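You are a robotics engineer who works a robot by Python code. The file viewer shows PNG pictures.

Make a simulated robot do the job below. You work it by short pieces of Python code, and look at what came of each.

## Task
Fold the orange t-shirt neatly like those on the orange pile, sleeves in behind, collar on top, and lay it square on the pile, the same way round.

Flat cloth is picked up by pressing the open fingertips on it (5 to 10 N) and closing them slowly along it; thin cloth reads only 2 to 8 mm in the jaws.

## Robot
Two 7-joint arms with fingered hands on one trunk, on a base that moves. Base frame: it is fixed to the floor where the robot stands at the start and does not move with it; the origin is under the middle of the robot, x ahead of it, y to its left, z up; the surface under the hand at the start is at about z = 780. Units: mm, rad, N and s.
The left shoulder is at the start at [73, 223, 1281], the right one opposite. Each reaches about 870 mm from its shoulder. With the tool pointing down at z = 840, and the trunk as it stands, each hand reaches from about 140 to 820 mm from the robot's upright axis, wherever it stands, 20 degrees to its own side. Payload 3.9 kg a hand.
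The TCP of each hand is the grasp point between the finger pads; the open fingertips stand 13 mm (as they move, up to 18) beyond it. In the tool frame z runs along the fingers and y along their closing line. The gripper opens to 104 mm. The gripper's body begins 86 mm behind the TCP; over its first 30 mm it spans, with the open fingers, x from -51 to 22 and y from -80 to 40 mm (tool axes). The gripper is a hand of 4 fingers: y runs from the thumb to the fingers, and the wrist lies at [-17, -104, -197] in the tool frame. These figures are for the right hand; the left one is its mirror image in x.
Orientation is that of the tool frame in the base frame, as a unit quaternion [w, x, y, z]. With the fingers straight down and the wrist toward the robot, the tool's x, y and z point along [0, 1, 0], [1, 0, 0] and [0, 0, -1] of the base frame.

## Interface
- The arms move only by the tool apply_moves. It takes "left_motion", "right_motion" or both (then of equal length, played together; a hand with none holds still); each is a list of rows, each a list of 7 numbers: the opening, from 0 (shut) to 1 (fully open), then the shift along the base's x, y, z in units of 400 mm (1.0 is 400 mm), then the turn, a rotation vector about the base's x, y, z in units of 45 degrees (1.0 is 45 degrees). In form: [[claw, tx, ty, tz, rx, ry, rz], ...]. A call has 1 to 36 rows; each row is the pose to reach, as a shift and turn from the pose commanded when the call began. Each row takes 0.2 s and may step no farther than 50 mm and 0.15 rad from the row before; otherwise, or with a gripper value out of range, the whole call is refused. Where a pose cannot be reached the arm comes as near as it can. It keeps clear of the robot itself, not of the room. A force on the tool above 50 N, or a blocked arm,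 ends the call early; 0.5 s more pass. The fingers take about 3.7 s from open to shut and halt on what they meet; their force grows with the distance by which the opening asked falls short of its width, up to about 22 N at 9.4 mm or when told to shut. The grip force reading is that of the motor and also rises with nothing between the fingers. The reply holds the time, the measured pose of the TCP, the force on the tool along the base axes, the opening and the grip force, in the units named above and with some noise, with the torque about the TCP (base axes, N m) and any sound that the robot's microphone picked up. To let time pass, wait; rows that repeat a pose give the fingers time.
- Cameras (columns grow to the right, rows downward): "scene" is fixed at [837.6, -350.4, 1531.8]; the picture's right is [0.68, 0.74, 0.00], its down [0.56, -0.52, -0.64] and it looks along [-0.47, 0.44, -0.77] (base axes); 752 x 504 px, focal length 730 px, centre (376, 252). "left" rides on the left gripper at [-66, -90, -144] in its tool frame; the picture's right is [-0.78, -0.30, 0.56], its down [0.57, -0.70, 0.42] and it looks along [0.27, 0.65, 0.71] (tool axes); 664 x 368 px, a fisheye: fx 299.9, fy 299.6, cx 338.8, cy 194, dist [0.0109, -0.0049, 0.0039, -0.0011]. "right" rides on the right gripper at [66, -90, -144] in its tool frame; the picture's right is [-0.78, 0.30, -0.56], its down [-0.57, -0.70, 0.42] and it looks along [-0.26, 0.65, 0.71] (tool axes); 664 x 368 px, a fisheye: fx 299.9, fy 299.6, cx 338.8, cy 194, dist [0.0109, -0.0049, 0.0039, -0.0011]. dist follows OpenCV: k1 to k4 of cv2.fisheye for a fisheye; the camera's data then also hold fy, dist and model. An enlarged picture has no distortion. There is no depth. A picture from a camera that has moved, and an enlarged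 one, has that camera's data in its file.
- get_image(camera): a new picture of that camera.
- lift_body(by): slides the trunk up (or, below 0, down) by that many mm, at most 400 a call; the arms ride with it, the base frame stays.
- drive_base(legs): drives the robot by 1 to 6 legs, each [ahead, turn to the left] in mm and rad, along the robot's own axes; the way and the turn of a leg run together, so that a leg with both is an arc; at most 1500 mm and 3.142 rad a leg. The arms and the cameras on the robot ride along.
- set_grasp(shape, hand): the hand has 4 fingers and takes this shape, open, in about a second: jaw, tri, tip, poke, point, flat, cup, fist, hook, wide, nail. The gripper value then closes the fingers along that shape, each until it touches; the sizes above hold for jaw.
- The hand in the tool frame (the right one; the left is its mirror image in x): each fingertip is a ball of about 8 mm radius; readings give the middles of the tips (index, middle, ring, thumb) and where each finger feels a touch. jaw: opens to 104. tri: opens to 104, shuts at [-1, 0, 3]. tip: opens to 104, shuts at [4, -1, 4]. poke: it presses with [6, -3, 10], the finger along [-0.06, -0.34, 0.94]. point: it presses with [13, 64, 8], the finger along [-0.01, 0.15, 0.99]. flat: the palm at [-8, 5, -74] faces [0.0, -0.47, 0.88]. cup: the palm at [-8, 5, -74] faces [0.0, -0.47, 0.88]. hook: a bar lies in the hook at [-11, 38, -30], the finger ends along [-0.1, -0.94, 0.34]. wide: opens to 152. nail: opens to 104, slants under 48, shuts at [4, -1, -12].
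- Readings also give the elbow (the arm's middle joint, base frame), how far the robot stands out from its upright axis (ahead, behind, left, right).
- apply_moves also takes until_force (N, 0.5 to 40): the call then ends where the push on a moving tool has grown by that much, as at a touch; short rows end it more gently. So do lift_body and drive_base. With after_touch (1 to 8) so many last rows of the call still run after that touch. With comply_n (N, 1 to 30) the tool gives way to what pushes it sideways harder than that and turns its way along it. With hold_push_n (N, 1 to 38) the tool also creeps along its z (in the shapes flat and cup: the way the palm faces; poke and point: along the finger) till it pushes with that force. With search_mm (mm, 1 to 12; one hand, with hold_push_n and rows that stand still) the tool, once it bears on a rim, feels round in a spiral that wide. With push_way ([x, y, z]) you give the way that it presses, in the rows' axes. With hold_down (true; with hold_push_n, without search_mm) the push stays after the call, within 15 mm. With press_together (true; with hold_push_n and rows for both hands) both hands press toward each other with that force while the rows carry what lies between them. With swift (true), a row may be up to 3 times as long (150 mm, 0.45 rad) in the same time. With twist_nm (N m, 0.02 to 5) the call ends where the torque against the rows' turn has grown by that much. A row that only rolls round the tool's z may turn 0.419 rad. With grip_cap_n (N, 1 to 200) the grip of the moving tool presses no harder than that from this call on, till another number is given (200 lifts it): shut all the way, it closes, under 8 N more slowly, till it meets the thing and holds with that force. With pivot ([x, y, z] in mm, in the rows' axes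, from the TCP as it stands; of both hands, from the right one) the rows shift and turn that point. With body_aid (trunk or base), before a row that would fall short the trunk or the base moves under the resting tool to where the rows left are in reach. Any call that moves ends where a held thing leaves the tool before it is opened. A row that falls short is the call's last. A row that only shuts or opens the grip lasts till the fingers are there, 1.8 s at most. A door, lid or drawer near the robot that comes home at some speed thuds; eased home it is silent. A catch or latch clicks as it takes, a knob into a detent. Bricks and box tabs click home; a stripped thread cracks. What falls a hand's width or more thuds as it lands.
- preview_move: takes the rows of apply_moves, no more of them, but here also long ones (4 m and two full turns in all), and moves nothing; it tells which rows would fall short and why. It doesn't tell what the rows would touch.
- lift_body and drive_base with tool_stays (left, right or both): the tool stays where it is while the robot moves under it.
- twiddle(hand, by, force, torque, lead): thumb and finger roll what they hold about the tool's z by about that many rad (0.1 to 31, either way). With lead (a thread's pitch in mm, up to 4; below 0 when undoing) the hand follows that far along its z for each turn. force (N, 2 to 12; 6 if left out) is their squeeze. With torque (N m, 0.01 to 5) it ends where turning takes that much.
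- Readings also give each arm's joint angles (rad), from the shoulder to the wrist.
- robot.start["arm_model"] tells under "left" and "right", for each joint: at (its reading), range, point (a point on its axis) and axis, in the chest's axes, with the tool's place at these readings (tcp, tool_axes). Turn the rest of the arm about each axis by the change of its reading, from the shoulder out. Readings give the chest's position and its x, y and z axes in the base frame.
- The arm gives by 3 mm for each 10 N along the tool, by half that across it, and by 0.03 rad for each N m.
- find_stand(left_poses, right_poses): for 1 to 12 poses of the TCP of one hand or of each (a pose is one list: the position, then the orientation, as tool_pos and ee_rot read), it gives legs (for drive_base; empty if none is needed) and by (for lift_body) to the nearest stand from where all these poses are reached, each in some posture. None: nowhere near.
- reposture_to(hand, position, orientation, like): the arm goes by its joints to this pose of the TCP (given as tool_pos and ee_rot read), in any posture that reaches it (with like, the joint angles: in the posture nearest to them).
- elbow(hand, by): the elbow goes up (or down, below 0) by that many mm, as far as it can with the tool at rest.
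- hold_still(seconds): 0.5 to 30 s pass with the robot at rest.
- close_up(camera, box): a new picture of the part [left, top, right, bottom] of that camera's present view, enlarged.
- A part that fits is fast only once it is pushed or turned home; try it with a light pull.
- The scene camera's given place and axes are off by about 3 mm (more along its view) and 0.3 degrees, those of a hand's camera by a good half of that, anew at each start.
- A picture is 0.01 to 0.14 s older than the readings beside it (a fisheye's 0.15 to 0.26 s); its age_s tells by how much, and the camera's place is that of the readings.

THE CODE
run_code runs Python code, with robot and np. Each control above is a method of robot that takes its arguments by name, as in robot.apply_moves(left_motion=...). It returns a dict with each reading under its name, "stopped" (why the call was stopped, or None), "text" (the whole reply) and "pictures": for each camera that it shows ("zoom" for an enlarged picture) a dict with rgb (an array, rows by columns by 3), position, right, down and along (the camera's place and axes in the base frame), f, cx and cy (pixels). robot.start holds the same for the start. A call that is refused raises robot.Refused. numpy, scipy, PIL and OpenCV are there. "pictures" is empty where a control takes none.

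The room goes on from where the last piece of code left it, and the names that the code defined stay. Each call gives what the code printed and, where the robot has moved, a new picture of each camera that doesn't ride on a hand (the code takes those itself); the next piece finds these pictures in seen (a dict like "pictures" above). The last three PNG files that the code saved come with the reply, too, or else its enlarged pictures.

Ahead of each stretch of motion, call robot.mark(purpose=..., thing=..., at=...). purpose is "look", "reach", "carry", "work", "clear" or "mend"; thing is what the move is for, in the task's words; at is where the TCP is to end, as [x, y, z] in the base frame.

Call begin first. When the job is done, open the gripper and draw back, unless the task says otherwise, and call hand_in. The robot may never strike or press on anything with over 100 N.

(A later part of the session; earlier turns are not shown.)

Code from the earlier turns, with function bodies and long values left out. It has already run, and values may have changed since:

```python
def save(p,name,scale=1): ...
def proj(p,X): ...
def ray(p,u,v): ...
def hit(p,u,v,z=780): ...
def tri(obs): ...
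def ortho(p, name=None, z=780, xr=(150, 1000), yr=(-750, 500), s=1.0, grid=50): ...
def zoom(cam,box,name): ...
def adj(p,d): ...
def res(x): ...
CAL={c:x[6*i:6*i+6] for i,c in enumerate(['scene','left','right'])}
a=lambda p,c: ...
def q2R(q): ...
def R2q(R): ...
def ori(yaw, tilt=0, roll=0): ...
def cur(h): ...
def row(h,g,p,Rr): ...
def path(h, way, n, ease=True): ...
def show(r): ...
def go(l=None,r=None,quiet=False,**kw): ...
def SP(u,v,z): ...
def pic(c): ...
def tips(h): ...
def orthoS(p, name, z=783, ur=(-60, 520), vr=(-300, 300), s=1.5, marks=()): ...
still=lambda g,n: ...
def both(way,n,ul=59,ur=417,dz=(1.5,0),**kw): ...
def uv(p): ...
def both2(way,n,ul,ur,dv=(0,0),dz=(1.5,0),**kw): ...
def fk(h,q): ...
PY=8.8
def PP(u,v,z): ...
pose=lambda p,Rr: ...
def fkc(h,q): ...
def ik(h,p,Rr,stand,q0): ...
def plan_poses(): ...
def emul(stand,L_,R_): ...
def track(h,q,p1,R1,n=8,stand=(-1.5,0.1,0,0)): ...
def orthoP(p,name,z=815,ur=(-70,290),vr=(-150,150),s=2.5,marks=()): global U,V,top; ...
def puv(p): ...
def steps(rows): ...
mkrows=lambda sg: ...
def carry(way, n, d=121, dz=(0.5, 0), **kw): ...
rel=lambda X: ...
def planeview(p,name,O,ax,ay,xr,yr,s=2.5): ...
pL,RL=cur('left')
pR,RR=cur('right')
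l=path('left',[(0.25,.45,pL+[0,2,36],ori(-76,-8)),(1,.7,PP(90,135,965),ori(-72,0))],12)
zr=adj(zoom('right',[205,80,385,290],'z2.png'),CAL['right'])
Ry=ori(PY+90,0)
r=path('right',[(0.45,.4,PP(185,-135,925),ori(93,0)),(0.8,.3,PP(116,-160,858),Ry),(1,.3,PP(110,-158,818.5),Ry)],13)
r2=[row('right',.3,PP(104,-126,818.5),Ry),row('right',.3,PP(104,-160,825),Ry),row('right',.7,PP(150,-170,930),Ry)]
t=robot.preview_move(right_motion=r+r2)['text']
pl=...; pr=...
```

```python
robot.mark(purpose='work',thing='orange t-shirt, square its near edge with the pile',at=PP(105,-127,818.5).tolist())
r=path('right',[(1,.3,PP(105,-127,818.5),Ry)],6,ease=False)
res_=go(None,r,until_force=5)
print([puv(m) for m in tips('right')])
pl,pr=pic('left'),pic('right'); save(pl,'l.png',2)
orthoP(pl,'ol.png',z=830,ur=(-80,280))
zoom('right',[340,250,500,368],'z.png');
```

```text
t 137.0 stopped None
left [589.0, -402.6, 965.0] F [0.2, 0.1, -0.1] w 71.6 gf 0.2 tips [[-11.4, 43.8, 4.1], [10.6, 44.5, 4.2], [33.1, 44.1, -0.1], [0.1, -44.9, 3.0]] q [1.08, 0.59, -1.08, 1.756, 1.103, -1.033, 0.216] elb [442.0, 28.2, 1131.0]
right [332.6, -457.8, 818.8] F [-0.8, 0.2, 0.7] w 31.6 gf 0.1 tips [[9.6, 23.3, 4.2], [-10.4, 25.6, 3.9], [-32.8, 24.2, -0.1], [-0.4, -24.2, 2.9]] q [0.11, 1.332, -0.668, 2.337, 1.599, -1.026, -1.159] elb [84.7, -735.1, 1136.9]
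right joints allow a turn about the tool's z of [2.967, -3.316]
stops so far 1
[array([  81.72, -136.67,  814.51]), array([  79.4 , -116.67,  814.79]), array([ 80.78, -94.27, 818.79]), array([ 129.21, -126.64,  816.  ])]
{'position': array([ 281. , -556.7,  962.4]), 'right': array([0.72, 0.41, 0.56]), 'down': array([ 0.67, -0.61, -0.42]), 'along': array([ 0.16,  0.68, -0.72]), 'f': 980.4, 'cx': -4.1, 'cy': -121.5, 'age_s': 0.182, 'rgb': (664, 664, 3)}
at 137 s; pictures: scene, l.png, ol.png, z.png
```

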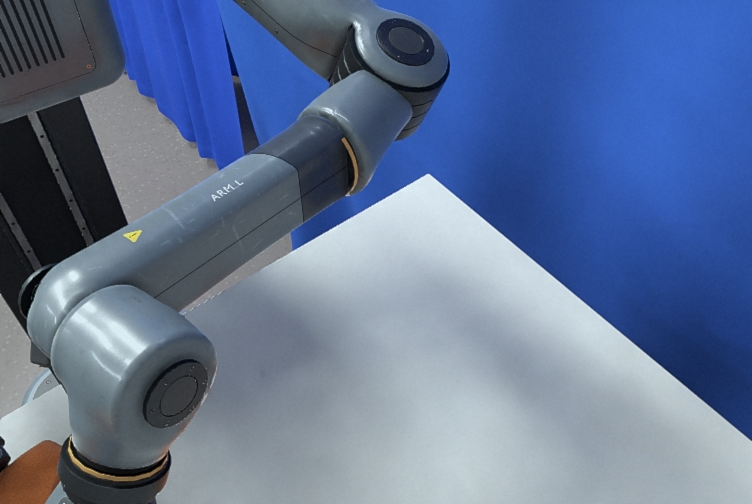

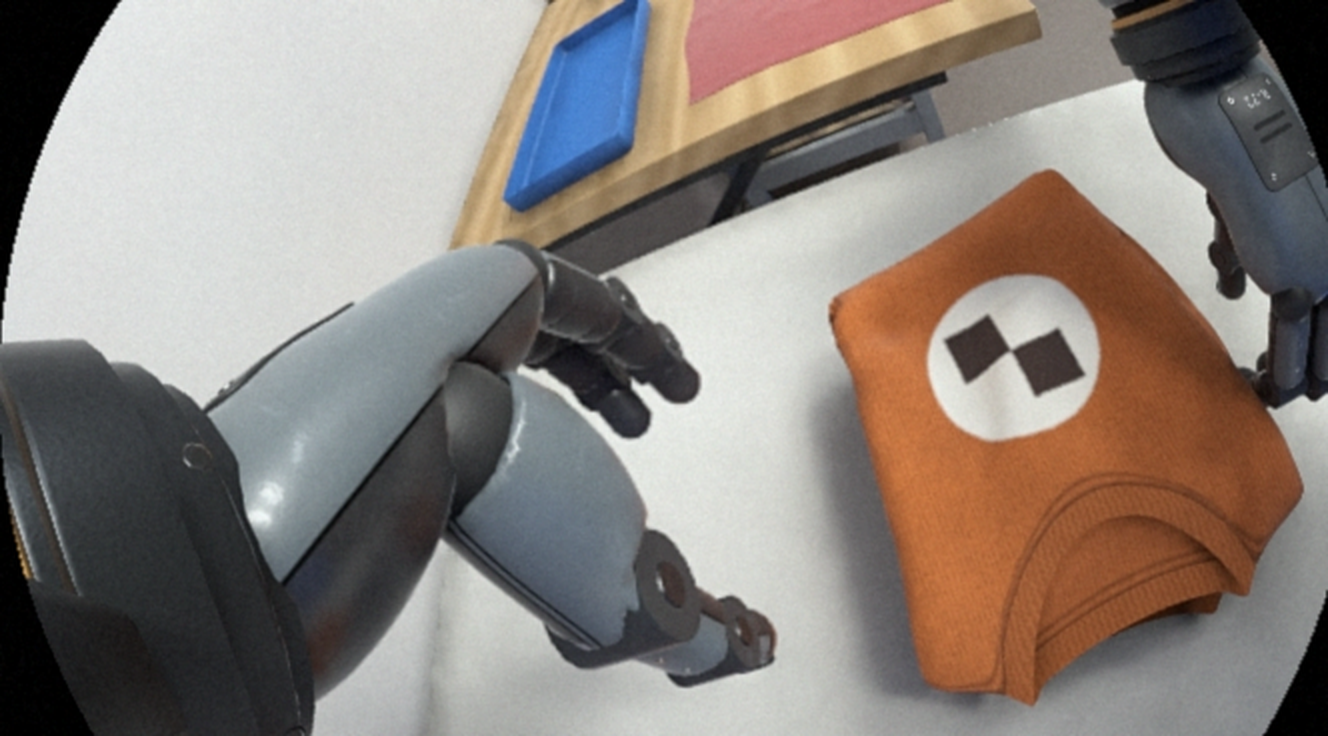

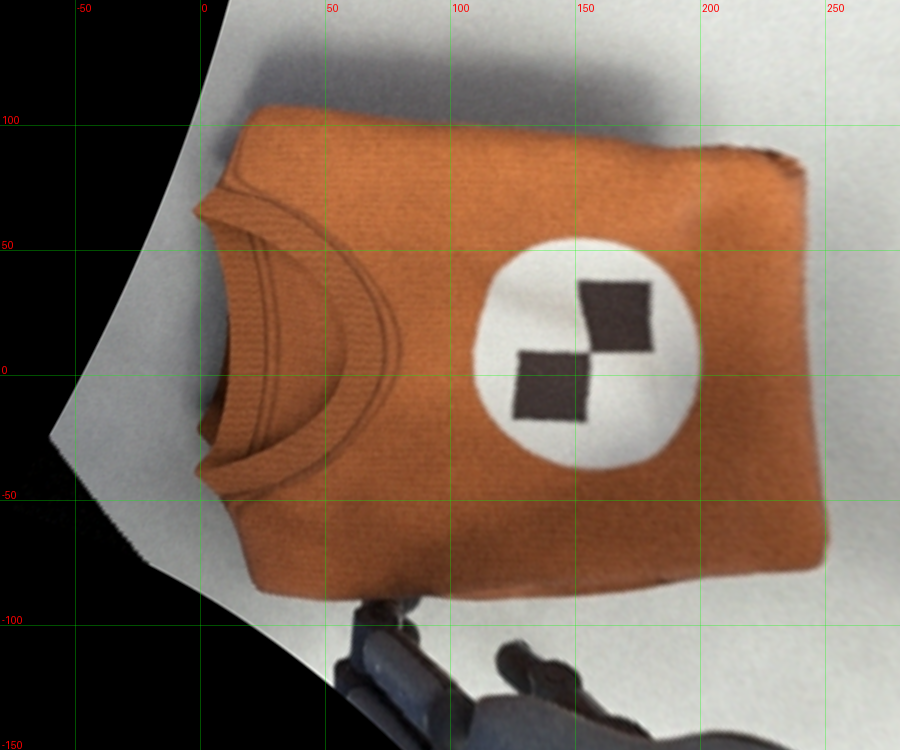

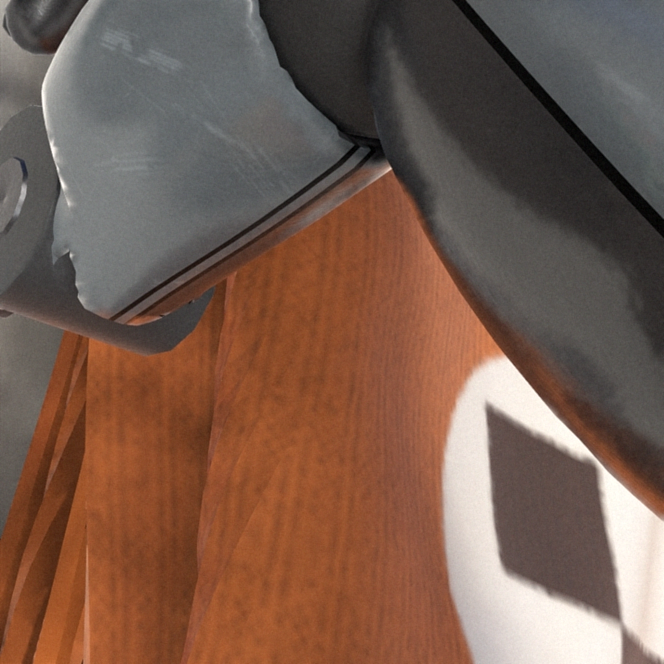

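```python
robot.mark(purpose='clear',thing='orange t-shirt, hands clear of the pile',at=PP(260,-60,965).tolist())
r=path('right',[(0.22,.35,PP(108,-152,824),Ry),(0.5,.6,PP(140,-158,890),ori(95,0)),(1,1,PP(260,-60,965),ori(80,0))],14)
l=[[float(x),0,0,0,0,0,0] for x in np.linspace(.72,1,14)]
print(steps(r)); t=robot.preview_move(left_motion=l,right_motion=r)['text']; print(t.split('\n')[0])
if 'every row' in t:
    res_=go(l,r)
    pl,pr,ps=pic('left'),pic('right'),pic('scene'); save(pl,'l.png',2)
    zr=adj(zoom('right',[205,80,415,290],'z2.png'),CAL['right'])
    orthoP(zr,'or.png',z=822,ur=(-80,280)); orthoP(pl,'ol.png',z=835,ur=(-80,280))
```

```text
(np.float64(29.3), np.float64(0.043))
every row is in reach
t 140.5 stopped None
left [588.9, -402.5, 965.1] F [0.1, 0.1, -0.1] w 104.0 gf 0.0 tips [[-12.2, 58.8, 2.7], [10.9, 60.0, 3.5], [34.8, 59.4, 0.9], [-0.1, -60.8, 0.6]] q [1.079, 0.59, -1.08, 1.756, 1.103, -1.033, 0.216] elb [442.0, 28.2, 1131.0]
right [422.9, -600.2, 964.8] F [0.2, 0.3, 0.3] w 94.0 gf 0.1 tips [[12.2, 58.8, 2.9], [-11.1, 60.0, 3.8], [-34.7, 59.7, 0.9], [0.1, -59.5, 1.3]] q [0.138, 1.649, -0.239, 2.058, 2.199, -1.155, -1.213] elb [81.0, -746.0, 1239.9]
left joints allow a turn about the tool's z of [1.571, -2.793]
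right joints allow a turn about the tool's z of [1.047, -2.443]
stops so far 1
{'position': array([ 342.2, -678.1, 1108.1]), 'right': array([0.82, 0.16, 0.56]), 'down': array([ 0.44, -0.79, -0.43]), 'along': array([ 0.37,  0.59, -0.71]), 'f': 845.9, 'cx': 429.4, 'cy': 363.0, 'age_s': 0.182, 'rgb': (664, 664, 3)}
at 142 s; pictures: scene, z2.png, or.png, ol.png
```

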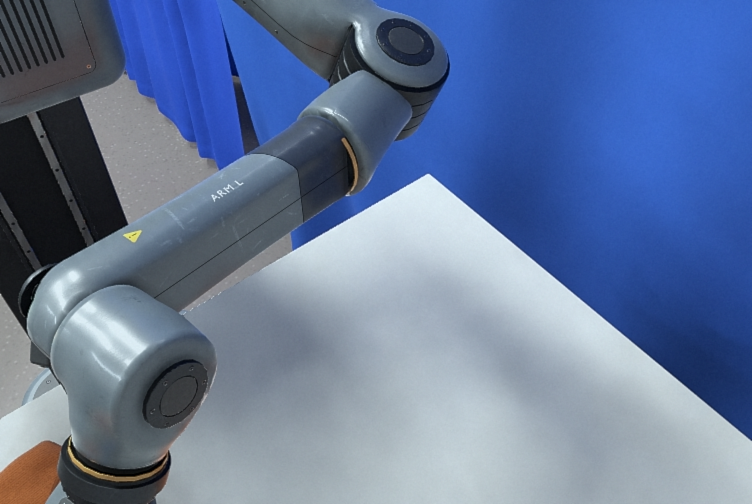

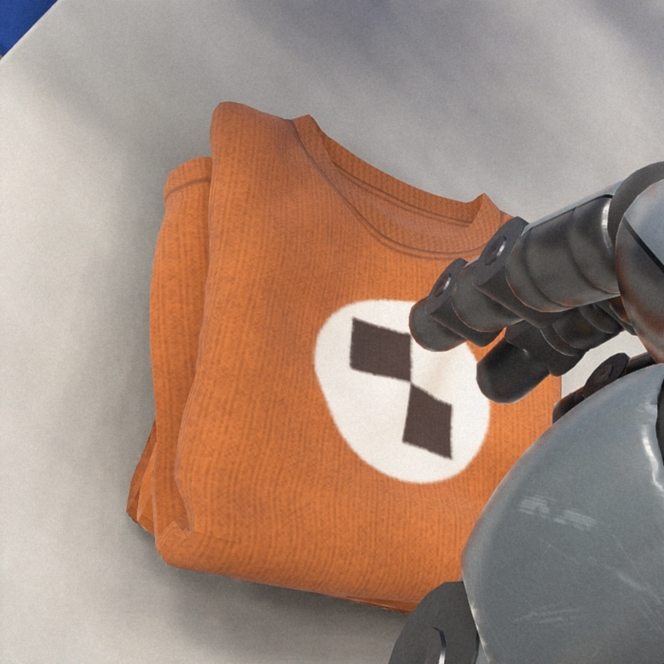

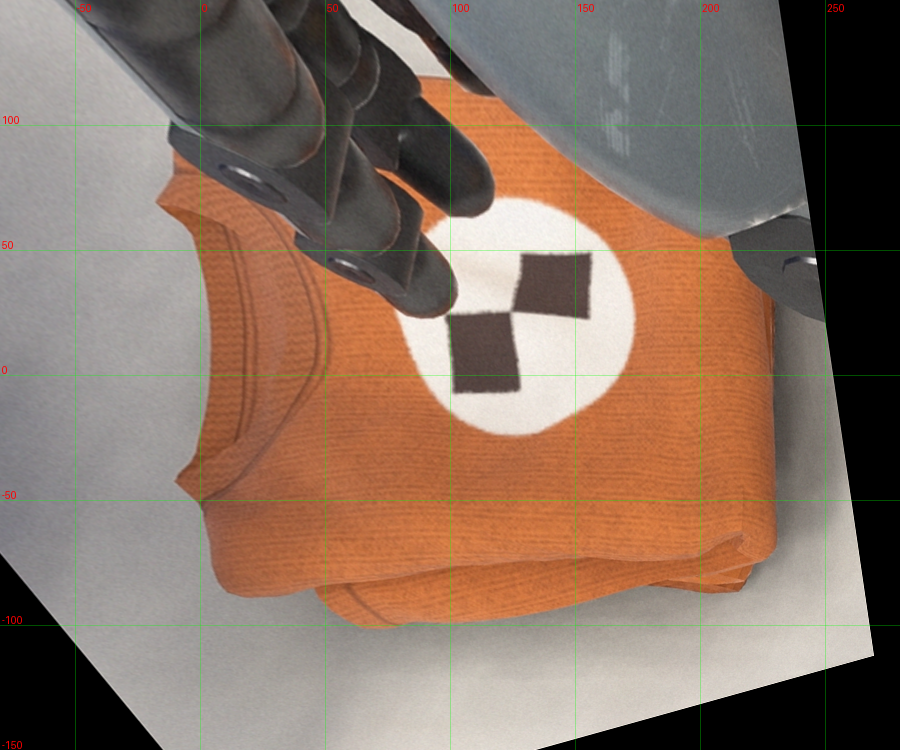

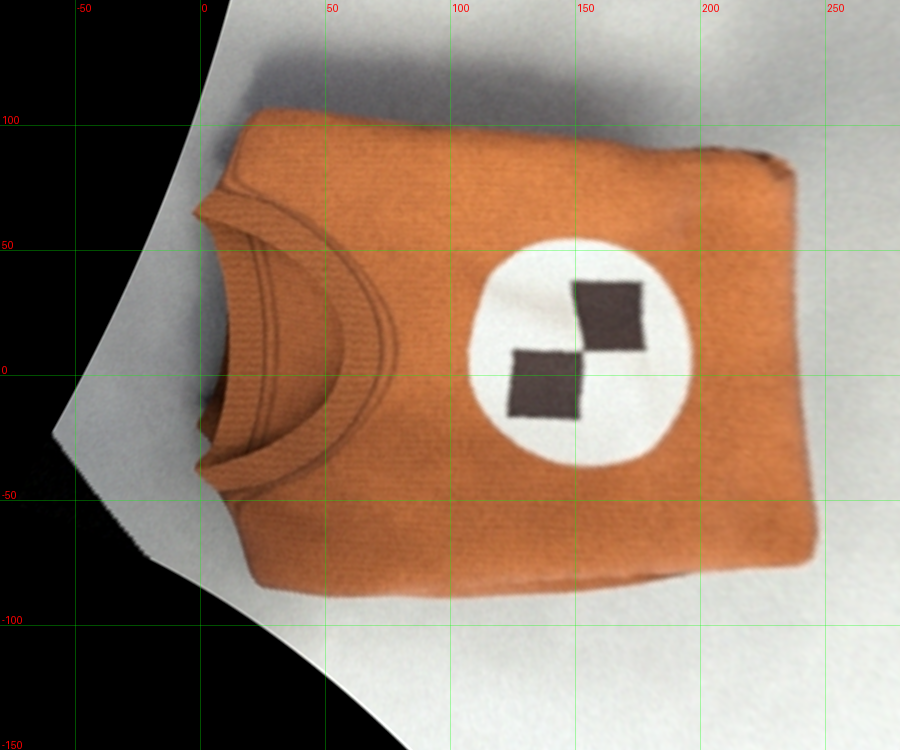

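Request:
hand_in()

```text
Handed in.
```

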